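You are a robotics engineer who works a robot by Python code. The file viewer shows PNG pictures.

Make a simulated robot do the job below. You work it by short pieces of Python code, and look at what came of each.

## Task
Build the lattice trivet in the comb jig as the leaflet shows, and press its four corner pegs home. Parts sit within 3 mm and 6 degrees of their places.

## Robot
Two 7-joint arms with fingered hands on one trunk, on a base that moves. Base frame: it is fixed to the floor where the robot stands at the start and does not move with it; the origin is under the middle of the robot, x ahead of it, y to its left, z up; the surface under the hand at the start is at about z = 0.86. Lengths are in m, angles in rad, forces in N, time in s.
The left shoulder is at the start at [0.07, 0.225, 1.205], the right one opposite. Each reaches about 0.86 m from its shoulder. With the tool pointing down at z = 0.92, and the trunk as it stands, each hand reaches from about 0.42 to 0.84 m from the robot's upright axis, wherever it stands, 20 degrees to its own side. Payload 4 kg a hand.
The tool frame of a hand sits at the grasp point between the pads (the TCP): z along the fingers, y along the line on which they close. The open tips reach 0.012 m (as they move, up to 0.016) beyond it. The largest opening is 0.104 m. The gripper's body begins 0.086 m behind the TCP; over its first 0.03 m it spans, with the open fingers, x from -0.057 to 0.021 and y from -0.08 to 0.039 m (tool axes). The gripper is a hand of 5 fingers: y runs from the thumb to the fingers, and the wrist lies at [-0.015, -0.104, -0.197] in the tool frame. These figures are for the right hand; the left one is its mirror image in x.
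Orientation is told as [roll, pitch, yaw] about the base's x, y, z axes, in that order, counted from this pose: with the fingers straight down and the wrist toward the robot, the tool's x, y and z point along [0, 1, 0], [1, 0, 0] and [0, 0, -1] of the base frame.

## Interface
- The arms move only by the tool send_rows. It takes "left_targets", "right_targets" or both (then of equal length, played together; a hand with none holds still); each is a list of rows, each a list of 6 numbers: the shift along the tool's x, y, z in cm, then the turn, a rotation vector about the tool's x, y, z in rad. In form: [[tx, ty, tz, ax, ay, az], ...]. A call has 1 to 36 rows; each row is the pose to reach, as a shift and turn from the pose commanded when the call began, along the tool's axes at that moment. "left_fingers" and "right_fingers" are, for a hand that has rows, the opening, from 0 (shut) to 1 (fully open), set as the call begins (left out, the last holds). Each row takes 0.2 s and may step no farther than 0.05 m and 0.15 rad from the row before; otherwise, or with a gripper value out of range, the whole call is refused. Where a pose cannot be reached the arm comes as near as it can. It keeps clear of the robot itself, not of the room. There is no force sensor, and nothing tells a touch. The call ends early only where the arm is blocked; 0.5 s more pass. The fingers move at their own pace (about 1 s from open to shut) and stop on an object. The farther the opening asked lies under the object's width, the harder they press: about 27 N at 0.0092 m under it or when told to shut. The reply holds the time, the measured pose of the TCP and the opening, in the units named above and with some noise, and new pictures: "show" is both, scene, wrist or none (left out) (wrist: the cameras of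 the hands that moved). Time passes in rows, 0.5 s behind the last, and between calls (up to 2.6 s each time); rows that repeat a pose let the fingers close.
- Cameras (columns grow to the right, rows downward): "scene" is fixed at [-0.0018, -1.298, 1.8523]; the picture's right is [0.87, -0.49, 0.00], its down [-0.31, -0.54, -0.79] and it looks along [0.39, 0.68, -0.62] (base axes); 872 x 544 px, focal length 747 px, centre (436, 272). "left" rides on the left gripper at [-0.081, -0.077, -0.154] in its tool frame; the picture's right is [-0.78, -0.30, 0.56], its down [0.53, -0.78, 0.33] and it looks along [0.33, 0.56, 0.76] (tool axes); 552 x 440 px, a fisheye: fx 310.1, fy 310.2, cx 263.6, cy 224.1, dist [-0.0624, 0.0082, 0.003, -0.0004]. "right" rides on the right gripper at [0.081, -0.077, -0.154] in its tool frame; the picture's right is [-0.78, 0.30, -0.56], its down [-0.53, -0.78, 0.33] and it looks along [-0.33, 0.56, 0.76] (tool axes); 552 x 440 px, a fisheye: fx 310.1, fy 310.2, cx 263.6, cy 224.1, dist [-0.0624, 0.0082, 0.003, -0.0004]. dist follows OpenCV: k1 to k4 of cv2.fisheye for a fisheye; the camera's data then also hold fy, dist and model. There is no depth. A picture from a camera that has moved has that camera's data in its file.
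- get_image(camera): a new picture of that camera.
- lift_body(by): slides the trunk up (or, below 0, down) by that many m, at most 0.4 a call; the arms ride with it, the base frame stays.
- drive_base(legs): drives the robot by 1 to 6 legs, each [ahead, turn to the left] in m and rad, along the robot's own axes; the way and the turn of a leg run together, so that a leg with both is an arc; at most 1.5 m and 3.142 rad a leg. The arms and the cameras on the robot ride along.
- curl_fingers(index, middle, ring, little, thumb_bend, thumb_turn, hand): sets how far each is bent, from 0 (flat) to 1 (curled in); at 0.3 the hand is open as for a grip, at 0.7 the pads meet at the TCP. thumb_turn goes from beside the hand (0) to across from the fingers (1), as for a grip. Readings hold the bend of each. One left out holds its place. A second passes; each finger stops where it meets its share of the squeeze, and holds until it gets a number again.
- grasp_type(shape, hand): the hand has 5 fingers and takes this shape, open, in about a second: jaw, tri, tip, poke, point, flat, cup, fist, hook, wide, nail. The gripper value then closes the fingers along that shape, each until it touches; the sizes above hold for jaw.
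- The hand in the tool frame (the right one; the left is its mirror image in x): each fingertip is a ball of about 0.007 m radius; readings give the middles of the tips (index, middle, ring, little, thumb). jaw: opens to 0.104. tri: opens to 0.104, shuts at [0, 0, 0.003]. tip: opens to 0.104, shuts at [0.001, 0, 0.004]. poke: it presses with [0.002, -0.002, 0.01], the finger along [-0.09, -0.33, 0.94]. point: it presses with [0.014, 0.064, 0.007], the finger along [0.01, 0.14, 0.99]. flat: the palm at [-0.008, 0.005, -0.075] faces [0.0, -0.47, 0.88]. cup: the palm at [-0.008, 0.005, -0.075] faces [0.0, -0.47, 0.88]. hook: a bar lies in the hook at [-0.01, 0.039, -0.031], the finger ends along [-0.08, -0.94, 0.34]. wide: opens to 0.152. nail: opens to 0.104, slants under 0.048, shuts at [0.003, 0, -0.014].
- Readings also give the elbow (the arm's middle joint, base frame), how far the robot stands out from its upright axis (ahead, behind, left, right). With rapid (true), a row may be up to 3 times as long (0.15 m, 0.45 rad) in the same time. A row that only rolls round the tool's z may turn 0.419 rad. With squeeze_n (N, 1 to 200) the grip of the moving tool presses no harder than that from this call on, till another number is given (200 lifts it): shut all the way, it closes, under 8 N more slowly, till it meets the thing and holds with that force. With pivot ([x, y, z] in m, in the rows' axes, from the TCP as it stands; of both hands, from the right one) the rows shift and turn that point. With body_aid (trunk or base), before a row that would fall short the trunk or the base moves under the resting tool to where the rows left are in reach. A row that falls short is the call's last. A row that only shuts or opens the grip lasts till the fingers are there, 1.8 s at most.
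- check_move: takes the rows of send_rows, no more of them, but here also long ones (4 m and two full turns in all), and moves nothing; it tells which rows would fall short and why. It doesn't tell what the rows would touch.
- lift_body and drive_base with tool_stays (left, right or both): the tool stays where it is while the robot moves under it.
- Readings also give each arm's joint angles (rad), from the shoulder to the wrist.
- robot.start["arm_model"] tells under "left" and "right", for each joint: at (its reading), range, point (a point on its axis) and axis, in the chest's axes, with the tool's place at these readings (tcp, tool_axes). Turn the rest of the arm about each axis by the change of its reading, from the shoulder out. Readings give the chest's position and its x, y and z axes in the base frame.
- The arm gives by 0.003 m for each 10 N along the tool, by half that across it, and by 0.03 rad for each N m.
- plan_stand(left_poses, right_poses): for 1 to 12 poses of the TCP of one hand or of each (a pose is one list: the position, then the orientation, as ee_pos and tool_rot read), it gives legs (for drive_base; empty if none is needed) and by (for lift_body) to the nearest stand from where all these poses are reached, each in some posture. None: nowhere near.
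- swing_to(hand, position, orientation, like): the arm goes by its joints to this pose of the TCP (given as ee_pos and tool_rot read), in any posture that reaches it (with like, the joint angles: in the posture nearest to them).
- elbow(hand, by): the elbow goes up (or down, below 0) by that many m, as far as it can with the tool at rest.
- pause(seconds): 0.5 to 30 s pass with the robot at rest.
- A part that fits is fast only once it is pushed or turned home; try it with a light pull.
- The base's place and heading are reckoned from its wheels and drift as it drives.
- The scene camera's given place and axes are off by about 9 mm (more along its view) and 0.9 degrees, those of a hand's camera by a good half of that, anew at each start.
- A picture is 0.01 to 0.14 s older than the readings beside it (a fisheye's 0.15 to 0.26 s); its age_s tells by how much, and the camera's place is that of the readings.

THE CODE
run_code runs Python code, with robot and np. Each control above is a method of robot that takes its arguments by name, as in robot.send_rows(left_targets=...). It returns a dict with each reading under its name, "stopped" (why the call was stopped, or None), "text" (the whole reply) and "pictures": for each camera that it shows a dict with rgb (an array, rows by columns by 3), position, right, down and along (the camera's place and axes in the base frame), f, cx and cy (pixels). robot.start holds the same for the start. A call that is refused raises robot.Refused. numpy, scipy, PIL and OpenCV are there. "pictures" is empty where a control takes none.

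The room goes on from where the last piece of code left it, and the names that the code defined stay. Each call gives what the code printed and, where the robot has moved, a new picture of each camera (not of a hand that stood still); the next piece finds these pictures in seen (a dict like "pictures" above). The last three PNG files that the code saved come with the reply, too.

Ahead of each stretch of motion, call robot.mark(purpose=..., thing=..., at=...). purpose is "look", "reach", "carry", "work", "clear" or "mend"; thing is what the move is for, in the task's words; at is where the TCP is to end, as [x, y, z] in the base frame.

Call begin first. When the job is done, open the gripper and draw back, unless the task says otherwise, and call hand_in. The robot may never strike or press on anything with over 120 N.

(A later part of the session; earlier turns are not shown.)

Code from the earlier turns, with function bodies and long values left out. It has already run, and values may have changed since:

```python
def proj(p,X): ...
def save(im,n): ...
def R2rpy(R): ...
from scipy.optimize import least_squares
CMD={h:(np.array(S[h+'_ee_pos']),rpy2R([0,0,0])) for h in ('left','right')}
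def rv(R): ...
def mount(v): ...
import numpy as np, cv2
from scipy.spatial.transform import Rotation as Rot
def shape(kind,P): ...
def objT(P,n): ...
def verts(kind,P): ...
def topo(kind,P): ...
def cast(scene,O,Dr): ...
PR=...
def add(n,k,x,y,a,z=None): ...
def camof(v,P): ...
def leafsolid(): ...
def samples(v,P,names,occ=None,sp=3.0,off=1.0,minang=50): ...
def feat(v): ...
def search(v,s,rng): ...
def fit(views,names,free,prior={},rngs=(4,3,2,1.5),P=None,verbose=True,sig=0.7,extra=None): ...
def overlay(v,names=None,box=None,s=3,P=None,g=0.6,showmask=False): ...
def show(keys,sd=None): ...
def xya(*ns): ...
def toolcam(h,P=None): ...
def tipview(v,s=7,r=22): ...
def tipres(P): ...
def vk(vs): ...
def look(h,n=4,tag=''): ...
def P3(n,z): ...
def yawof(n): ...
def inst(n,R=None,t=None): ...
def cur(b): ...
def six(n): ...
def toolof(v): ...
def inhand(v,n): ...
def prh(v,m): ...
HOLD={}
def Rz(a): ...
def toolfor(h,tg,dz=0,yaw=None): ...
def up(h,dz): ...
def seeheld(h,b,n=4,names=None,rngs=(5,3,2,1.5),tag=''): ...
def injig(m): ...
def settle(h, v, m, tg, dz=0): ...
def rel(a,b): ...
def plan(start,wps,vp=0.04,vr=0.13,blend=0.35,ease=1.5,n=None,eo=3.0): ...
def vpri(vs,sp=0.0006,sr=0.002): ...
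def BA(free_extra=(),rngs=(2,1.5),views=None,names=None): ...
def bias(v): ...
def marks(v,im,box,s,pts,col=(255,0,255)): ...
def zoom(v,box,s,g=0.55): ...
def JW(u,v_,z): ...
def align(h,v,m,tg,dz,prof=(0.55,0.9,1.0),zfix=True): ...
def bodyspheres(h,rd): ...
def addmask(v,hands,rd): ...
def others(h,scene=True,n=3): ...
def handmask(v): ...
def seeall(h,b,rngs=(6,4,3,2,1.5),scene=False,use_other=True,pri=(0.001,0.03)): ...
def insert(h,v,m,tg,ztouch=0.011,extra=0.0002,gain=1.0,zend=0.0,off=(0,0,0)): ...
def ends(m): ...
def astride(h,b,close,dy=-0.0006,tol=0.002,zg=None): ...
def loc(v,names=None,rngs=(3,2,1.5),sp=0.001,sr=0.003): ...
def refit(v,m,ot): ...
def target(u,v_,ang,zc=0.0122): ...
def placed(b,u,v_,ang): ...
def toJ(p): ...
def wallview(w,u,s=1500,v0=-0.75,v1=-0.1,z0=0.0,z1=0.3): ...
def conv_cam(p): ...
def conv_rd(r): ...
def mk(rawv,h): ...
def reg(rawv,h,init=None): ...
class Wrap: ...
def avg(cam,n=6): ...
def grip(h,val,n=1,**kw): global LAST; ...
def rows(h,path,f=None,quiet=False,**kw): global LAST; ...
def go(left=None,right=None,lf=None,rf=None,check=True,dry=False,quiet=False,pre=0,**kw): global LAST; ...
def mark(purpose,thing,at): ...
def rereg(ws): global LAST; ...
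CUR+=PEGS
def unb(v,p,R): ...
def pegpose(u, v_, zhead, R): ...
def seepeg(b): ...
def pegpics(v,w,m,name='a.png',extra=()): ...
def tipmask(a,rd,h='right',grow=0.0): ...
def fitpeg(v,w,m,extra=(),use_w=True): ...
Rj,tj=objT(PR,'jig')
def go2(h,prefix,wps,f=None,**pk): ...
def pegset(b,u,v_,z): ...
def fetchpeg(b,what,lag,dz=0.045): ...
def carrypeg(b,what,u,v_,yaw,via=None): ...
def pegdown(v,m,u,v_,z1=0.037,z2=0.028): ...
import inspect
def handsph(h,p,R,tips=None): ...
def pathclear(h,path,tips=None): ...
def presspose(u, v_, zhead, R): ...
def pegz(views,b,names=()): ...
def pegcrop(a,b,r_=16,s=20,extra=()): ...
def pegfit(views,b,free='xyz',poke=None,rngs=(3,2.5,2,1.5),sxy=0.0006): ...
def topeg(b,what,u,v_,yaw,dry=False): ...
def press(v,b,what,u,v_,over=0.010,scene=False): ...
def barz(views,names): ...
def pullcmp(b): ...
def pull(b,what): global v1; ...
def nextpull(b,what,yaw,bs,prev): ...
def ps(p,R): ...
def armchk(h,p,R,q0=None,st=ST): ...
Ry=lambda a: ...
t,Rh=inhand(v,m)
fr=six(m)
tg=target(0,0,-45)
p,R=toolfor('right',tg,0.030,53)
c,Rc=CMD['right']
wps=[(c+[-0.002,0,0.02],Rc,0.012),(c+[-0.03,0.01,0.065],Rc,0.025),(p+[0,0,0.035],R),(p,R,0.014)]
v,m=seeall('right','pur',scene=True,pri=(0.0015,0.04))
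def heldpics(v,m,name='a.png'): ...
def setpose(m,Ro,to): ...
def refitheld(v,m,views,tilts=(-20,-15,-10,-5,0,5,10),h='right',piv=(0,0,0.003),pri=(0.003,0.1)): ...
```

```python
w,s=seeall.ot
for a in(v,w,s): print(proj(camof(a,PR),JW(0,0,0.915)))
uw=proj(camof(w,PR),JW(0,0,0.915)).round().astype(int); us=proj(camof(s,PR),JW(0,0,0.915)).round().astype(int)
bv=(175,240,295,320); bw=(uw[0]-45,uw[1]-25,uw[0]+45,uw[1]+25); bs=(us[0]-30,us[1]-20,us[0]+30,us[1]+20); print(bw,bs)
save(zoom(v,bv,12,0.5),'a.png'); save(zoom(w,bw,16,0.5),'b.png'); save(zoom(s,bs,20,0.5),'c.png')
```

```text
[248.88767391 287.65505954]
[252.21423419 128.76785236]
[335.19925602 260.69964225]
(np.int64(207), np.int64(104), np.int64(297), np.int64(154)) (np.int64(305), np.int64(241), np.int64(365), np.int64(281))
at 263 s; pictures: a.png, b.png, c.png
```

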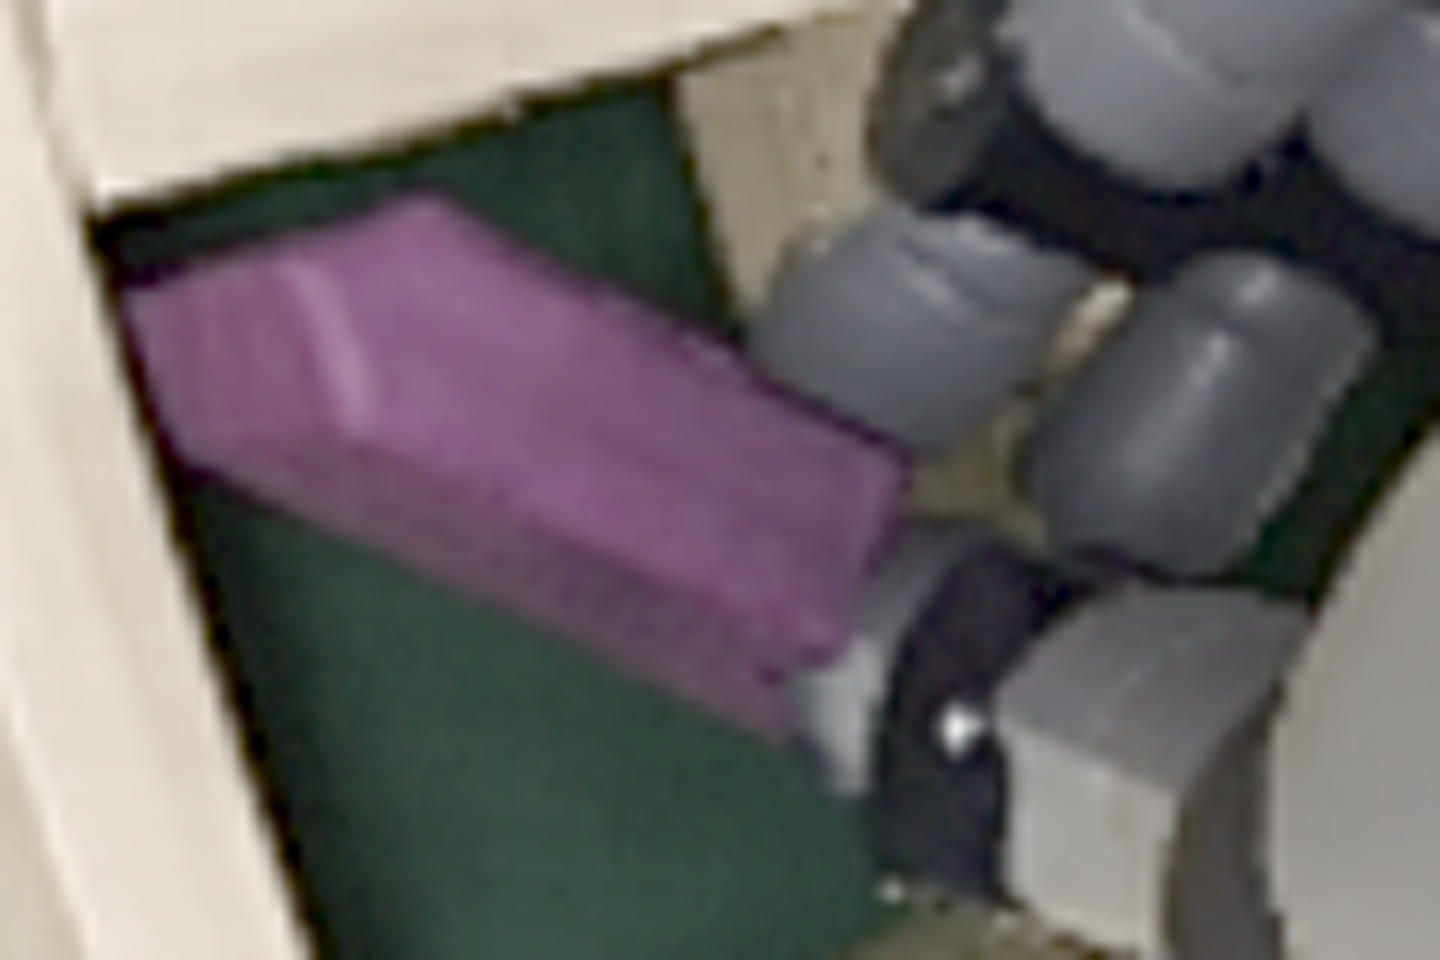

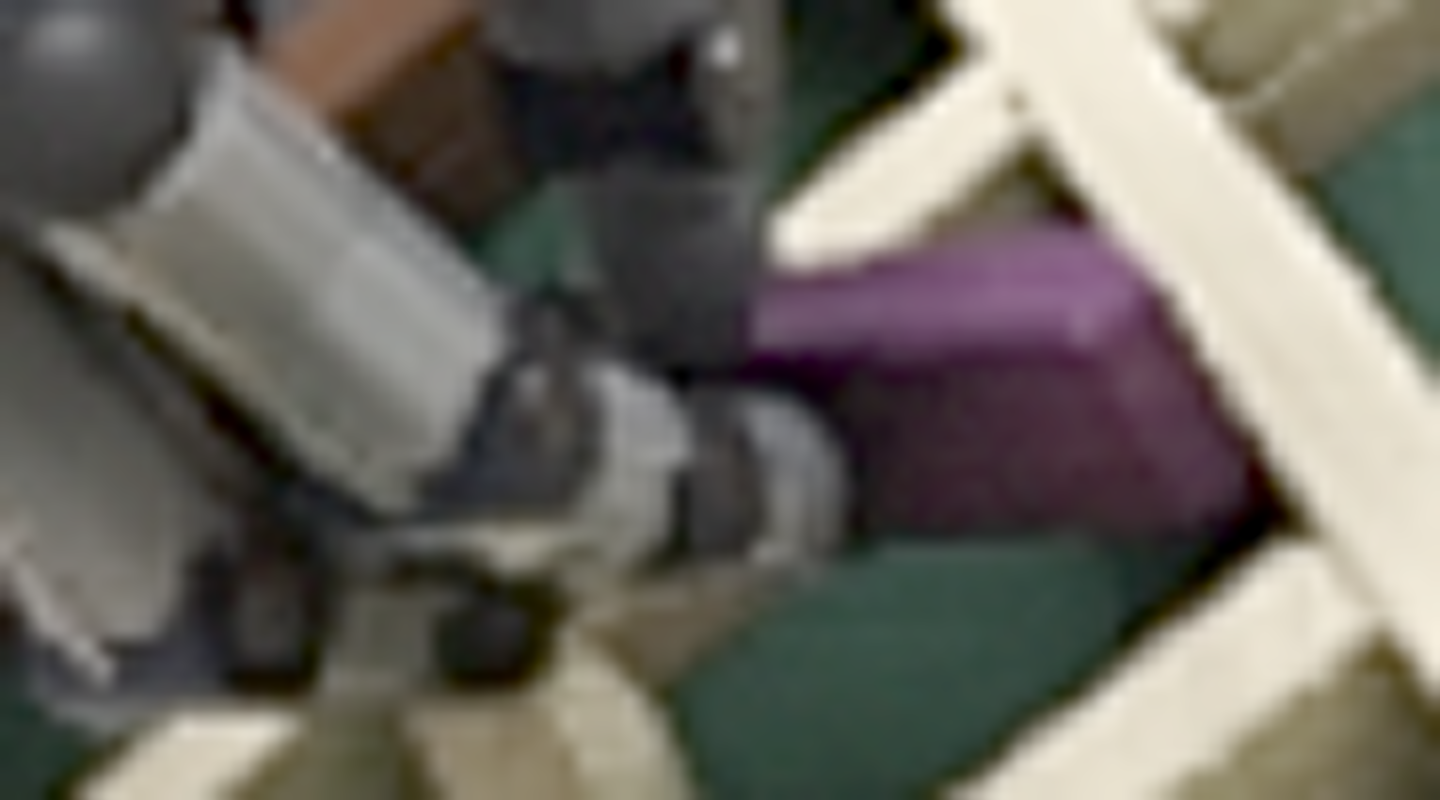

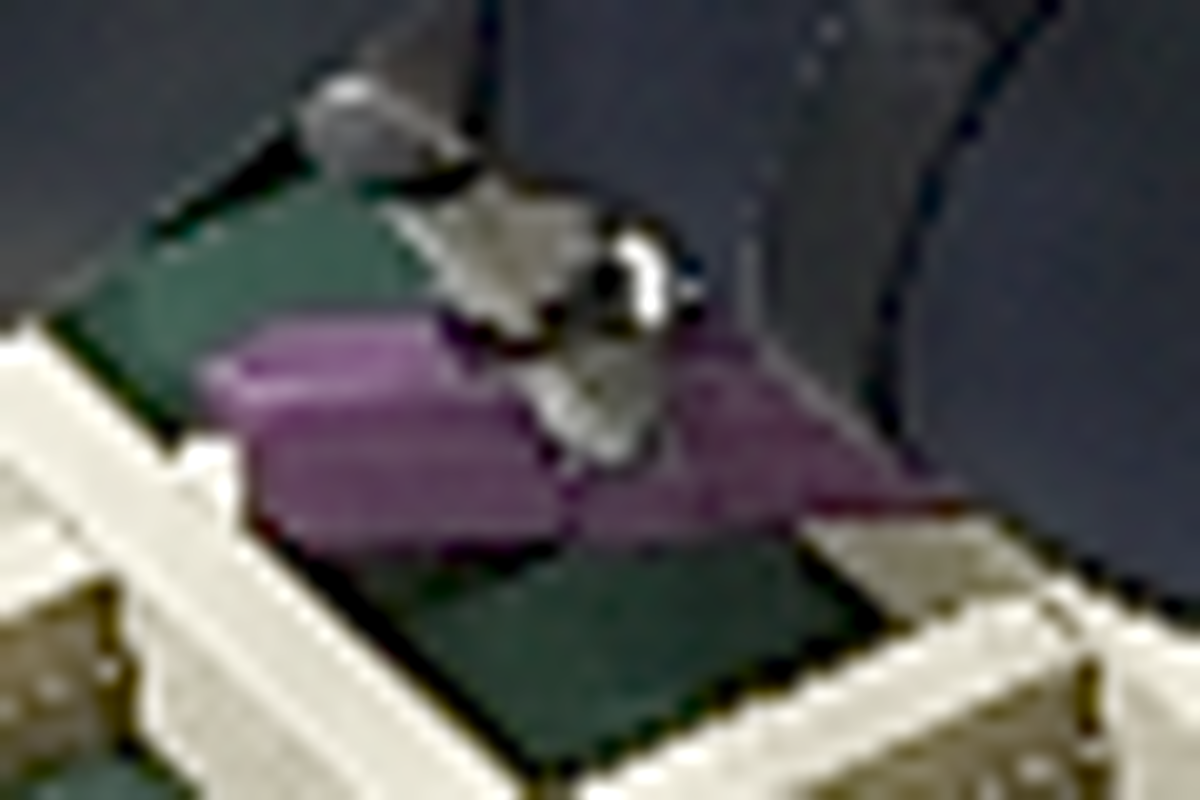

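```python
def px(b,s_,xy): return np.array([b[0]+(xy[0]+.5)/s_-.5,b[1]+(xy[1]+.5)/s_-.5])
obs=[(v,px(bv,12,a),X) for a,X in [((270,258),(-41.75,0,23.3)),((425,195),(-35.75,6,23.3)),((360,430),(-35.75,-6,23.3)),((122,295),(-41.75,0,1.5)),((180,465),(-35.75,-6,1.2)),((908,465),(-6.5,6,23.3)),((838,660),(-6.5,-6,23.3))]]
obs+=[(w,px(bw,16,a),X) for a,X in [((1090,345),(-35.75,6,23.3)),((1160,285),(-41.75,0,23.3)),((1085,228),(-35.75,-6,23.3)),((1185,530),(-35.75,6,1)),((1262,470),(-41.75,0,1.5))]]
obs+=[(s,px(bs,20,a),X) for a,X in [((195,380),(-41.75,0,23.3)),((300,555),(-35.75,-6,1)),((245,415),(-35.75,-6,23.3)),((280,318),(-35.75,6,23.3))]]
cams={id(a):camof(a,PR) for a in(v,w,s)}
def f(x):
    Ro=Rj@Rot.from_euler('xyz',x[3:]).as_matrix(); to=tj+Rj@x[:3]
    return np.concatenate([proj(cams[id(a)],to+Ro@np.array(X)*1e-3)-u for a,u,X in obs])
o=least_squares(f,[0,0,0.03,0,0,-0.785],loss='soft_l1'); print(np.round(o.x[:3]*1e3,1),np.round(np.degrees(o.x[3:]),1),np.round(o.fun.reshape(-1,2),1).tolist())
setpose(m,Rj@Rot.from_euler('xyz',o.x[3:]).as_matrix(),tj+Rj@o.x[:3]); fr=six(m)
sd=fit([v,w,s],[m],fr,{k:(PR[k],0.002 if k[-1] in'xyz' else 0.05) for k in fr},rngs=(2,2,1.5)); injig(m); prh(v,m); ends(m); show(fr,sd); heldpics(v,m)
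```

```text
[ 1.7 -2.1 29.4] [  5.6  -6.7 -41.2] [[0.7, -0.2], [0.5, 0.3], [-1.5, -0.2], [-0.2, 0.6], [-0.4, -0.6], [1.0, -0.9], [0.7, 1.0], [-1.4, 0.1], [0.3, -0.2], [1.9, -0.1], [0.2, 0.5], [1.1, 0.1], [0.3, -0.2], [-0.1, 0.8], [0.2, -0.0], [-0.7, 0.7]]
n 62 med|e| 0.20
pur@3 in jig mm [ 1.66 -1.88 29.68] rpy [5.9, -5.87, -40.97]
in hand mm [ 1.23 -4.27 10.31] axis [-0.9938  0.0895  0.0661] up [-0.076  -0.1127 -0.9907]
ends (u,v,z) mm [[-25.4, 21.6, 26.0], [28.7, -25.4, 33.4]]
pur@3.x=423.67(0.25) pur@3.y=-159.35(0.30) pur@3.z=40.69(0.64) pur@3.a=-33.02(0.60) pur@3.r=5.90(0.63) pur@3.p=-5.87(1.37)
at 263 s; pictures: a.png
```

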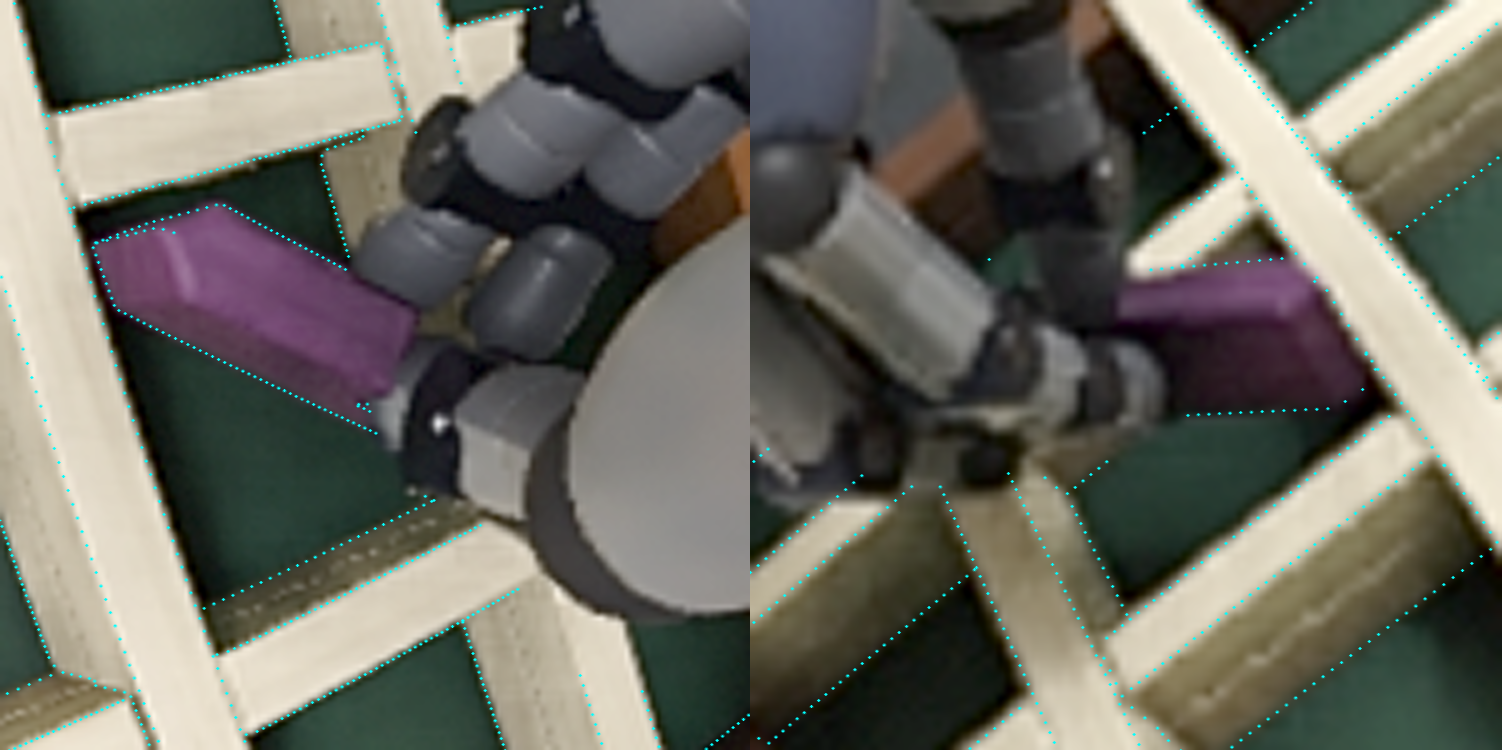

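```python
def cellpos(views,names=('luR','luL','ldR','ldL','dkR','dkL','o1','o2'),keep=False):
    P0=dict(PR); out={}
    for b in names:
        m_=cur(b); fr=xya(m_)
        try: fit(views,[m_],fr,{k:(PR[k],0.0006 if k[-1]!='a' else 0.004) for k in fr},rngs=(2,1.5),verbose=False)
        except Exception as e: continue
        Ro,to=objT(PR,m_); c=Rj.T@(to-tj); ax=Rj.T@Ro[:,0]; i=1 if abs(ax[0])>0.7 else 0
        out[b]=(c[i],ax[i]/ax[1-i]); print(b,'uv'[i],'%.2f'%(c[i]*1e3),'slope deg %.2f'%np.degrees(out[b][1]),'n',len(fit.e),end=' | ')
    print()
    if not keep: PR.update(P0)
    return out
cp=cellpos([v,w]); barz([v,w,s],['ldR','ldL','luR','luL'])
tg=target(0,0,-45); p,R=settle('right',v,m,tg,0.029); print(np.round((p-CMD['right'][0])*1e3,1),np.round(np.degrees(R2rpy(R)),1)); go(right=[(p,R),(p-[0,0,0.03],R)],dry=True)
```

```text
luR v -35.97 slope deg -0.03 n 267 | luL v 36.14 slope deg 0.01 n 308 | ldR u -35.86 slope deg 0.03 n 395 | ldL u 36.29 slope deg 0.03 n 286 | dkR v -110.93 slope deg -0.05 n 177 | dkL v 111.33 slope deg 0.02 n 369 | o1 u -111.03 slope deg -0.01 n 430 | o2 u 111.16 slope deg 0.15 n 165 | 
ldR ends (u,v,z) mm [[-36.0, -130.0, 0.6], [-36.0, 130.0, 1.0]]
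ldL ends (u,v,z) mm [[36.0, -130.0, 0.6], [36.0, 130.0, 1.0]]
luR ends (u,v,z) mm [[-130.1, -35.9, 0.3], [129.9, -36.6, 0.0]]
luL ends (u,v,z) mm [[-130.0, 36.3, -0.0], [130.0, 36.4, 1.5]]
[ 1.5  2.  -0.7] [-4.6  6.8 48.1]
5 rows; every row is in reach
right
at 263 s; pictures: scene
```

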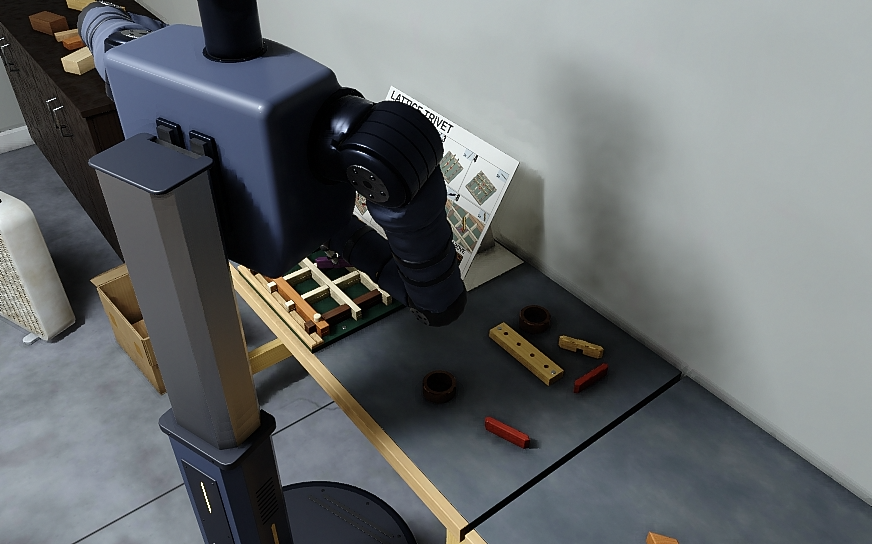

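```python
tg=target(0.0002,0.0001,-45); align('right',v,m,tg,0.0285,prof=(0.25,0.55,0.85,0.98,1.0))
v,m=seeall('right','pur',scene=True,pri=(0.0015,0.04)); ends(m); heldpics(v,m)
```

```text
move mm [ 1.7  2.1 -1.8] deg [-1.46  8.19 -4.32]
right t=264.7 pos [ 0.4244 -0.1527  0.9206] rpy [-4.5  6.5 48.1] err mm [0.3 1.8 0.6] deg [ 0.26 -0.18 -0.01] w 0.0011 q [ 0.32  0.04 -1.31  1.79 -0.15 -1.57  0.92] chest z 1.3847
tips [[0.0097, 0.0068, 0.0039], [-0.0087, 0.0094, 0.0043]] [-0.0003, -0.0081, 0.0037]
loc n=2181 med 0.32; true-cmd mm [2.1 0.6 0.5] deg [ 0.28 -0.17 -0.13]
pur@4 in jig mm [-1.44  0.96 27.15] rpy [-0.94, -1.88, -44.66]
loc n=1677 med 0.23; true-cmd mm [ 0.1  0.6 -1.5] deg [-0.09  0.02  0.03]
n 73 med|e| 0.24
pur@4 in jig mm [-1.48  1.03 27.26] rpy [-0.95, -1.7, -44.54]
in hand mm [ 3.64 -4.89 10.77] axis [-0.9951  0.0909  0.0381] up [-0.0471 -0.099  -0.994 ]
ends (u,v,z) mm [[-27.1, 26.3, 26.2], [24.2, -24.2, 28.3]]
at 265 s; pictures: scene, right, a.png
```

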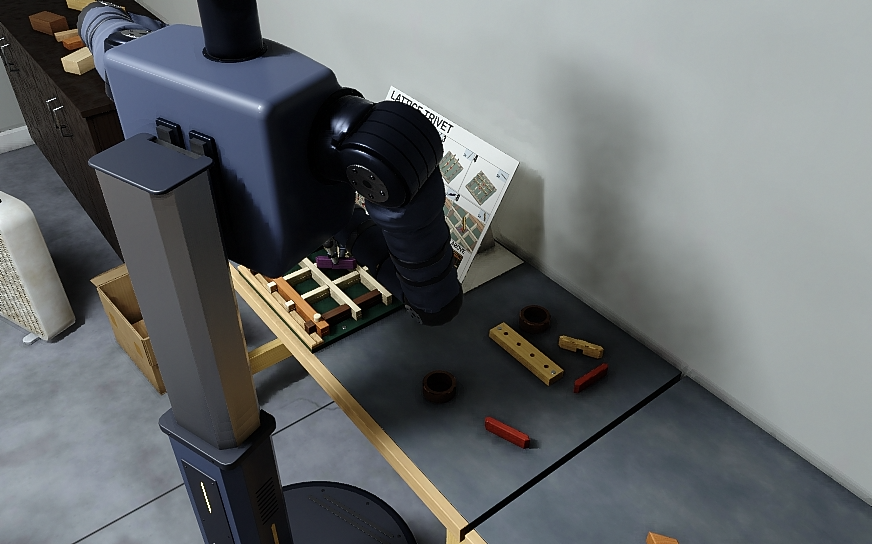

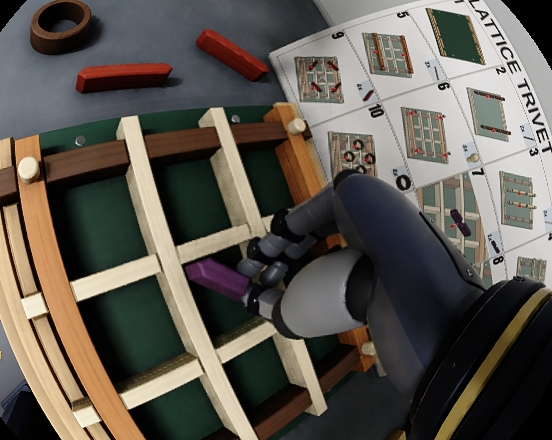

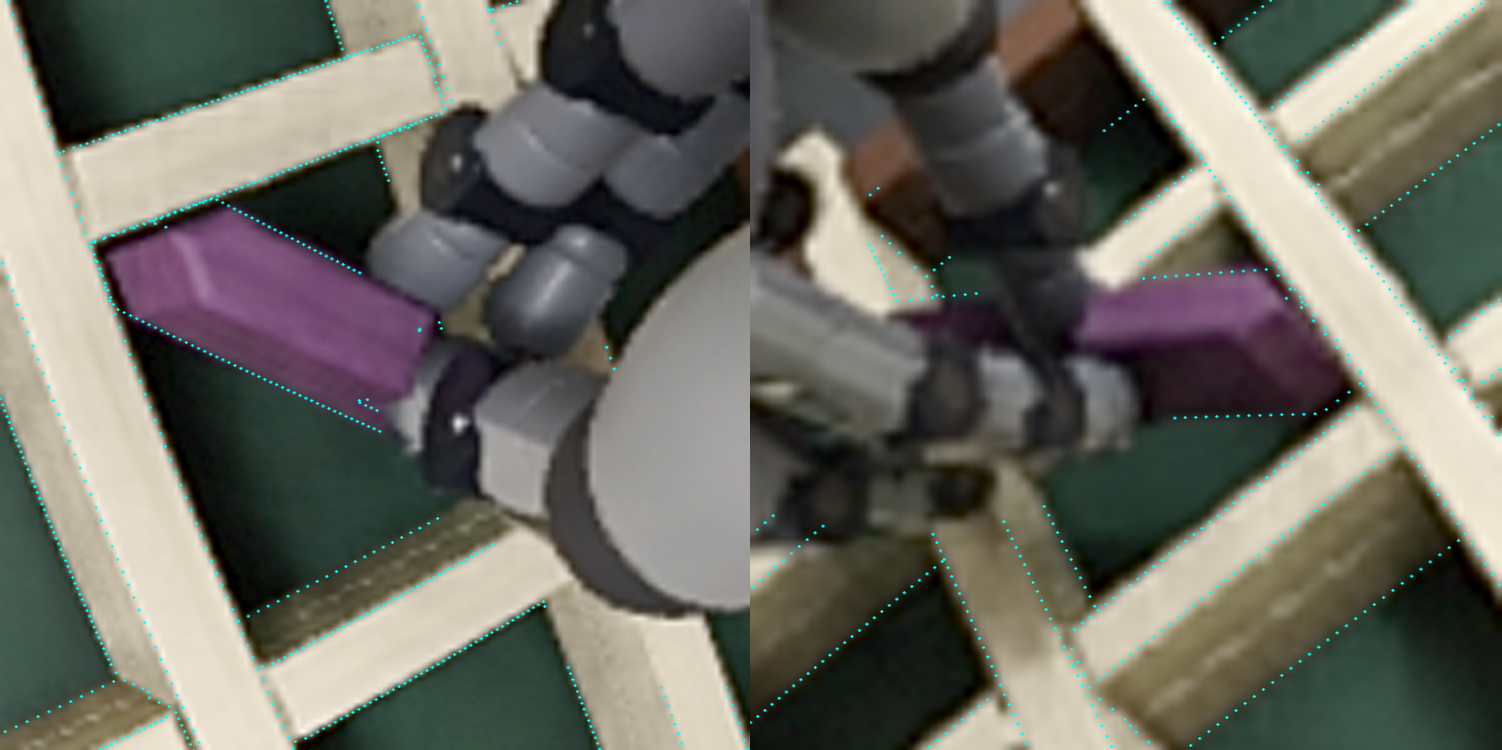

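```python
def lower(h,v,m,tg,z1,gain=1.0,hold=2):
    # square up at the present height, then straight down until the part's underside is z1 over its seat
    p,R=settle(h,v,m,tg,z1); pt,_=toolof(v); p[2]+=0.5*(pt[2]-v['rd'][h+'_ee_pos'][2]); c,Rc=CMD[h]; w_=gain*rv(R@Rc.T); R=Rot.from_rotvec(w_).as_matrix()@Rc
    print('move mm',np.round((p-c)*1e3,1),'deg',np.round(np.degrees(w_),2)); path=[]
    for a in ((0.65,1.0) if hold==2 else (1.0,)):
        q=c+(p-c)*a; q[2]=c[2]-0.0003*a; path.append((q,Rot.from_rotvec(w_*a).as_matrix()@Rc))
    d=path[-1][0][2]-p[2]
    while d>0.003: d-=0.002; path.append((p+[0,0,d],R))
    path+=[(p+[0,0,d*0.2],R),(p,R)]
    return rows(h,path)
lower('right',v,m,tg,0.018)
v,m=seeall('right','pur',scene=True,pri=(0.0015,0.04)); ends(m); heldpics(v,m)
```

```text
move mm [ 2.1 -1.4 -8.9] deg [ 1.78  0.79 -0.45]
right t=266.4 pos [ 0.4263 -0.1545  0.9118] rpy [-2.7  6.  47.7] err mm [0.1 1.4 0.7] deg [ 0.04  0.07 -0.11] w 0.0011 q [ 0.3   0.07 -1.29  1.78 -0.15 -1.51  0.93] chest z 1.3847
tips [[0.0097, 0.0068, 0.0039], [-0.0087, 0.0094, 0.0043]] [-0.0003, -0.0081, 0.0037]
loc n=2241 med 0.30; true-cmd mm [1.5 0.5 1.6] deg [ 0.22  0.08 -0.17]
pur@5 in jig mm [-0.83  1.36 18.76] rpy [2.35, -1.93, -43.39]
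loc n=1664 med 0.23; true-cmd mm [-0.   0.5 -1.4] deg [-0.09  0.01  0.02]
n 58 med|e| 0.23
pur@5 in jig mm [-0.35  0.79 18.85] rpy [2.26, -3.81, -44.08]
in hand mm [ 4.87 -4.84 11.4 ] axis [-0.9945  0.0999 -0.0326] up [ 0.0176 -0.1483 -0.9888]
ends (u,v,z) mm [[-26.2, 25.8, 16.5], [25.5, -24.2, 21.2]]
at 266 s; pictures: scene, right, a.png
```

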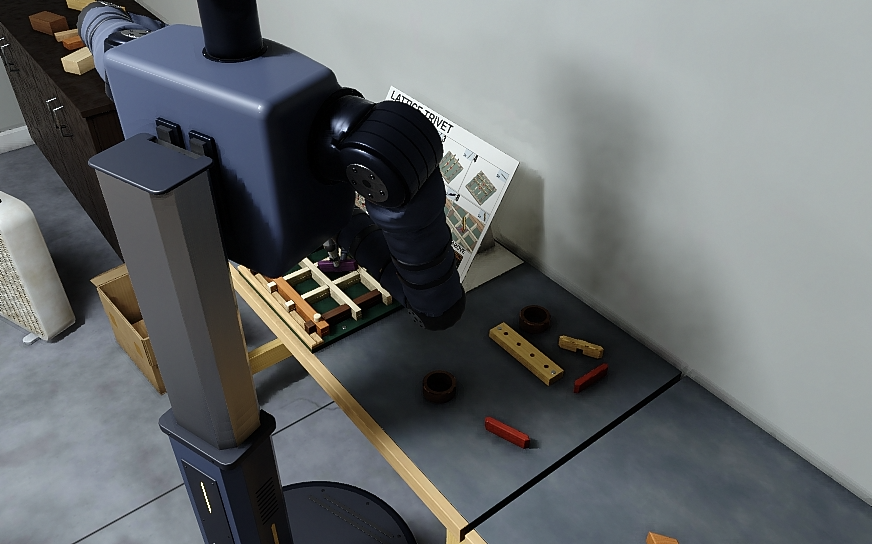

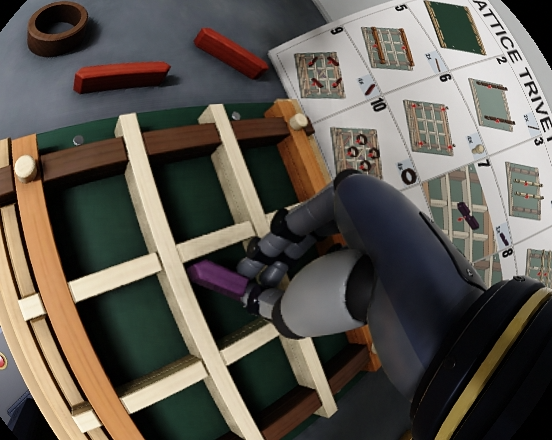

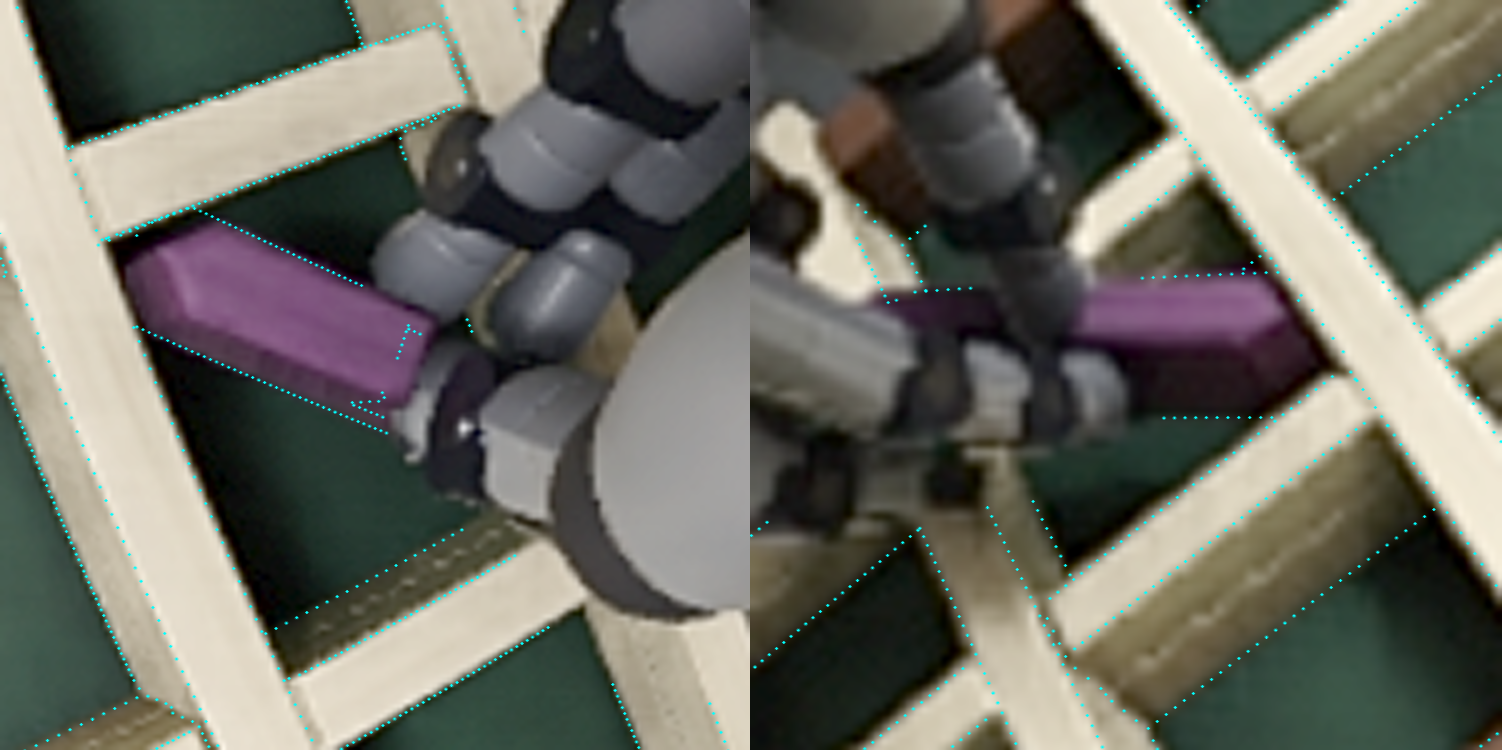

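```python
w,s=seeall.ot
save(zoom(v,bv,12,0.5),'a.png'); save(zoom(w,bw,16,0.5),'b.png'); save(zoom(s,bs,20,0.5),'c.png')
```

```text
at 266 s; pictures: a.png, b.png, c.png
```

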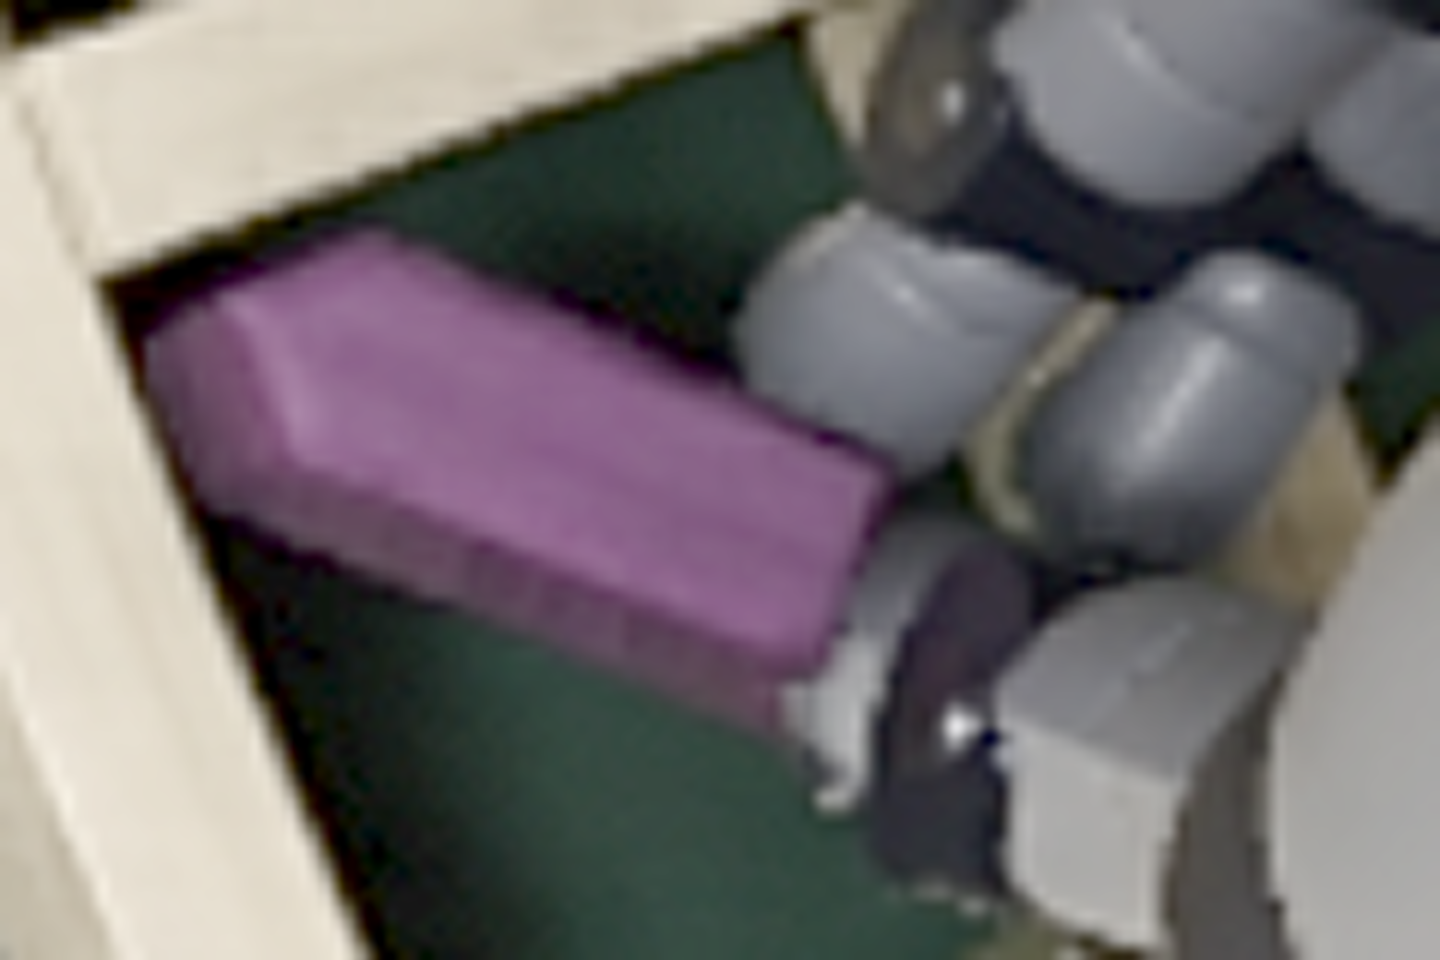

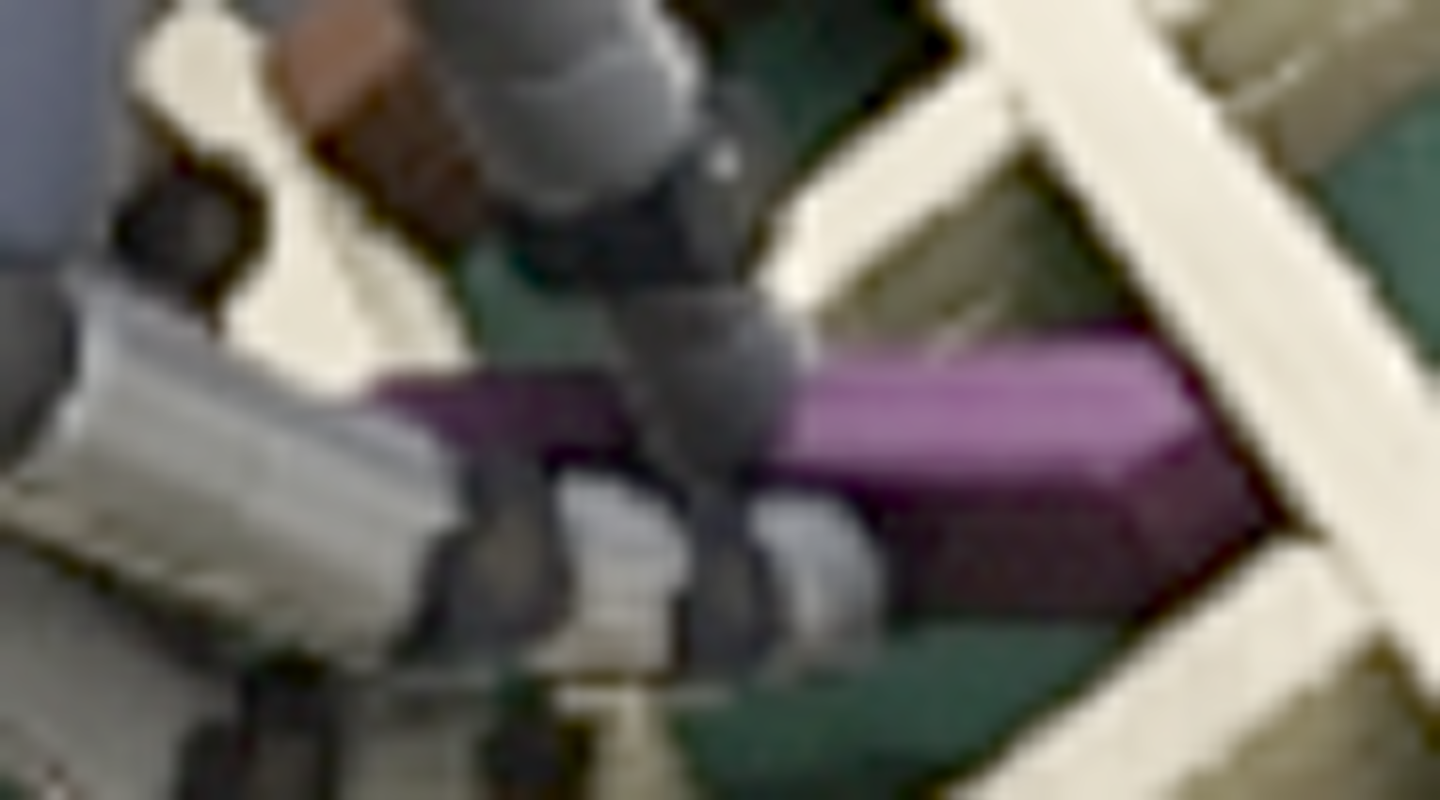

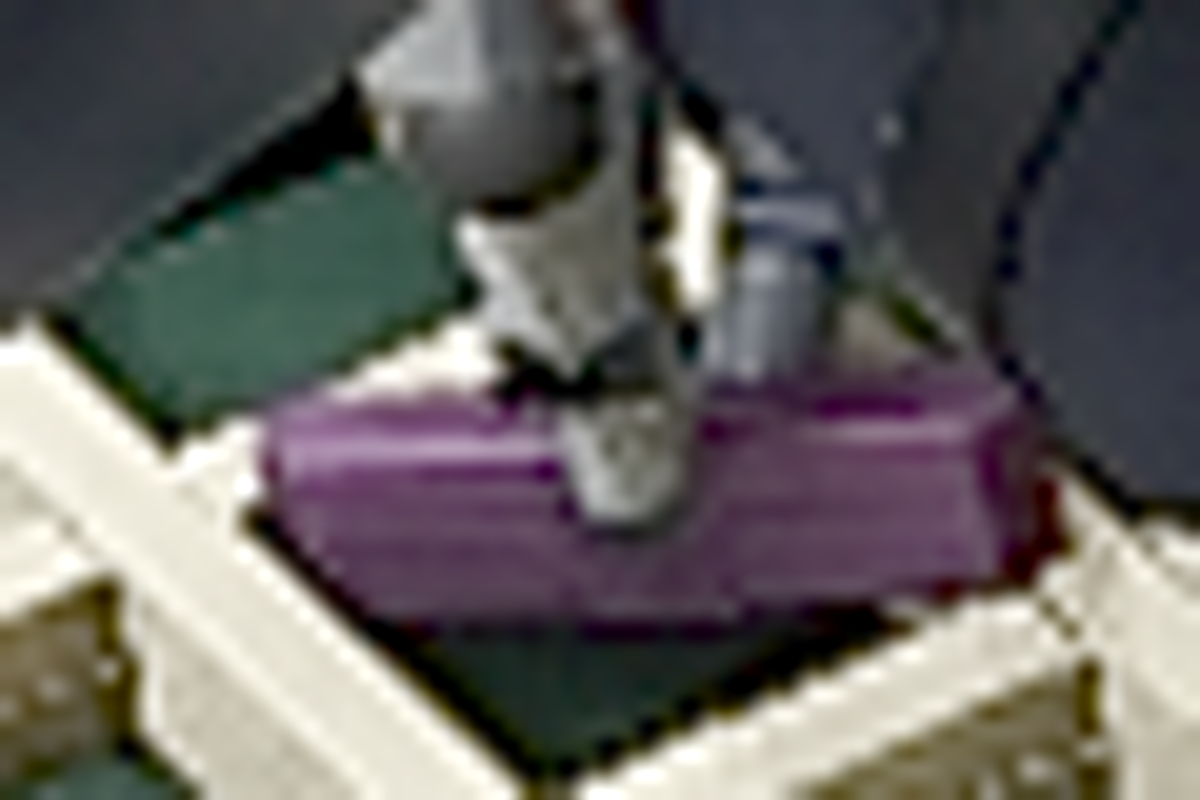

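```python
def pnp(m,obs,x0=(0,0,0.02,0,0,-0.785)):
    cams={id(a):camof(a,PR) for a,_,_ in obs}
    def f(x):
        Ro=Rj@Rot.from_euler('xyz',x[3:]).as_matrix(); to=tj+Rj@x[:3]
        return np.concatenate([proj(cams[id(a)],to+Ro@np.array(X)*1e-3)-u for a,u,X in obs])
    o=least_squares(f,x0,loss='soft_l1'); print(np.round(o.x[:3]*1e3,1),np.round(np.degrees(o.x[3:]),1),np.round(o.fun.reshape(-1,2),1).tolist())
    setpose(m,Rj@Rot.from_euler('xyz',o.x[3:]).as_matrix(),tj+Rj@o.x[:3])
obs=[(v,px(bv,12,a),X) for a,X in [((220,300),(-41.75,0,23.3)),((372,232),(-35.75,6,23.3)),((295,470),(-35.75,-6,23.3)),((145,350),(-41.75,0,1.5)),((210,510),(-35.75,-6,1.2)),((897,470),(-6.5,6,23.3)),((815,680),(-6.5,-6,23.3))]]
obs+=[(w,px(bw,16,a),X) for a,X in [((1115,480),(-35.75,6,23.3)),((1205,410),(-41.75,0,23.3)),((1135,338),(-35.75,-6,23.3)),((385,380),(35.75,-6,23.3))]]
obs+=[(s,px(bs,20,a),X) for a,X in [((975,440),(35.75,-6,23.3)),((1040,410),(41.75,0,23.3)),((1000,580),(35.75,-6,1)),((1065,545),(41.75,0,1.5))]]
pnp(m,obs); fr=six(m); prh(v,m); ends(m)
sd=fit([v,w,s],[m],fr,{k:(PR[k],0.0007 if k[-1] in'xyz' else 0.03) for k in fr},rngs=(1.5,1.2)); injig(m); prh(v,m); ends(m); heldpics(v,m)
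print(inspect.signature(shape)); 
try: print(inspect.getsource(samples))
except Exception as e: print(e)
```

```text
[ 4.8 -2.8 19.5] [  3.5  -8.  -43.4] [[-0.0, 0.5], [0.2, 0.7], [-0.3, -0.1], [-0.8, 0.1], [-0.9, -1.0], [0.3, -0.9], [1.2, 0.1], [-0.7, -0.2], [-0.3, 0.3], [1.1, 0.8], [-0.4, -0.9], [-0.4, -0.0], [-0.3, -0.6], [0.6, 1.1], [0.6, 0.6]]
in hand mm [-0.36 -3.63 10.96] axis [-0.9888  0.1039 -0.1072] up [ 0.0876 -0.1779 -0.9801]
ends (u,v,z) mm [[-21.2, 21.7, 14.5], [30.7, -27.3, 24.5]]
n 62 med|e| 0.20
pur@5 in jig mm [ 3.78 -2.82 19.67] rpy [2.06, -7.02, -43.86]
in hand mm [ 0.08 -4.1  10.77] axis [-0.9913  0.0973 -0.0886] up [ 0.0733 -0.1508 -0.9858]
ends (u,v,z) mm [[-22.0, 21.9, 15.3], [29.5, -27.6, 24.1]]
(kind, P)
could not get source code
at 266 s; pictures: a.png
```

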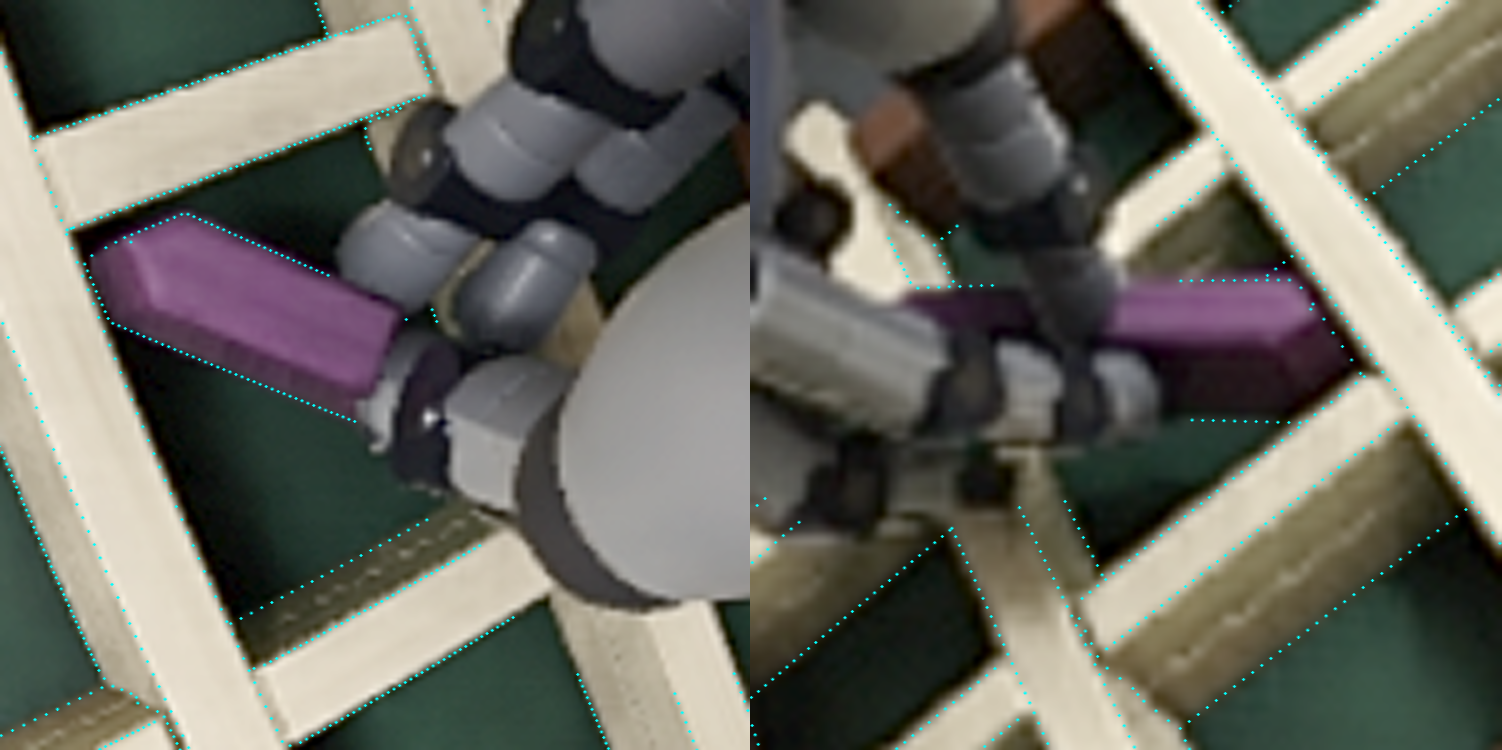

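```python
print([k for k in v.keys()]); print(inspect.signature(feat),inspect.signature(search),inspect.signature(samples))
import dis
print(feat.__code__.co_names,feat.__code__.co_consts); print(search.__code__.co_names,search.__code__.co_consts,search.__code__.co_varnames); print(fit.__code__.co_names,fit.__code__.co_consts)
def score(a,kind):
    im=a['rgb'].astype(float)+4; r_,g_,b_=im[...,0],im[...,1],im[...,2]; S=r_+g_+b_
    if kind=='pur': return np.clip(((r_+b_)/2-g_)/S*8,0,1)
    if kind=='red': return np.clip(((r_-(g_+b_)/2)/S-0.15)*5,0,1)
save(np.concatenate([cv2.resize((score(a,'pur')[b[1]:b[3],b[0]:b[2]]*255).astype(np.uint8),(600,400),interpolation=cv2.INTER_CUBIC) for a,b in((v,bv),(w,bw),(s,bs))],1),'a.png')
```

```text
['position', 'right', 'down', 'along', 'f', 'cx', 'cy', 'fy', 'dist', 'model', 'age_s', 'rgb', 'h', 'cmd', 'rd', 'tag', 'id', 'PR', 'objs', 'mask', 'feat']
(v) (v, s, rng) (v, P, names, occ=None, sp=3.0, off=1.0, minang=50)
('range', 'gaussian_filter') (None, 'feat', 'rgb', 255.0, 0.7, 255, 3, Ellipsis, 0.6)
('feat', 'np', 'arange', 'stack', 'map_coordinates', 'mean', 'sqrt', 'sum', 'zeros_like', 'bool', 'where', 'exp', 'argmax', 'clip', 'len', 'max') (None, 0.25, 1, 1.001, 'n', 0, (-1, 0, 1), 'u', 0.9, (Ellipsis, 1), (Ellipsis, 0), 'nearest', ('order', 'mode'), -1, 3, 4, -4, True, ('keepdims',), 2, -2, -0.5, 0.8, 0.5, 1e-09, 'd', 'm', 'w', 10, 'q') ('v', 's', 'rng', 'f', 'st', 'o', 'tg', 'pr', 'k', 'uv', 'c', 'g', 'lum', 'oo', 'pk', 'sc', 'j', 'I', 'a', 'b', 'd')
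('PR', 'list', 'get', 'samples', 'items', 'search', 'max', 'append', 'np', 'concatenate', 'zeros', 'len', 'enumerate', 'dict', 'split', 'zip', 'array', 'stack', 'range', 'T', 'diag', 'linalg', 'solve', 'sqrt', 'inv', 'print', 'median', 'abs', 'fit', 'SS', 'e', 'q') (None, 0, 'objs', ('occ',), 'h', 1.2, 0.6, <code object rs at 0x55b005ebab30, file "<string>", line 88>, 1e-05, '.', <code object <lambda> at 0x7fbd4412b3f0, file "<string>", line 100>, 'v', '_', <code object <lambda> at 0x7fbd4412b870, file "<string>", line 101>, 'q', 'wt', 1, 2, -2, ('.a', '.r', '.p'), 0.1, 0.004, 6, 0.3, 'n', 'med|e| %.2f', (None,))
at 266 s; pictures: a.png
```

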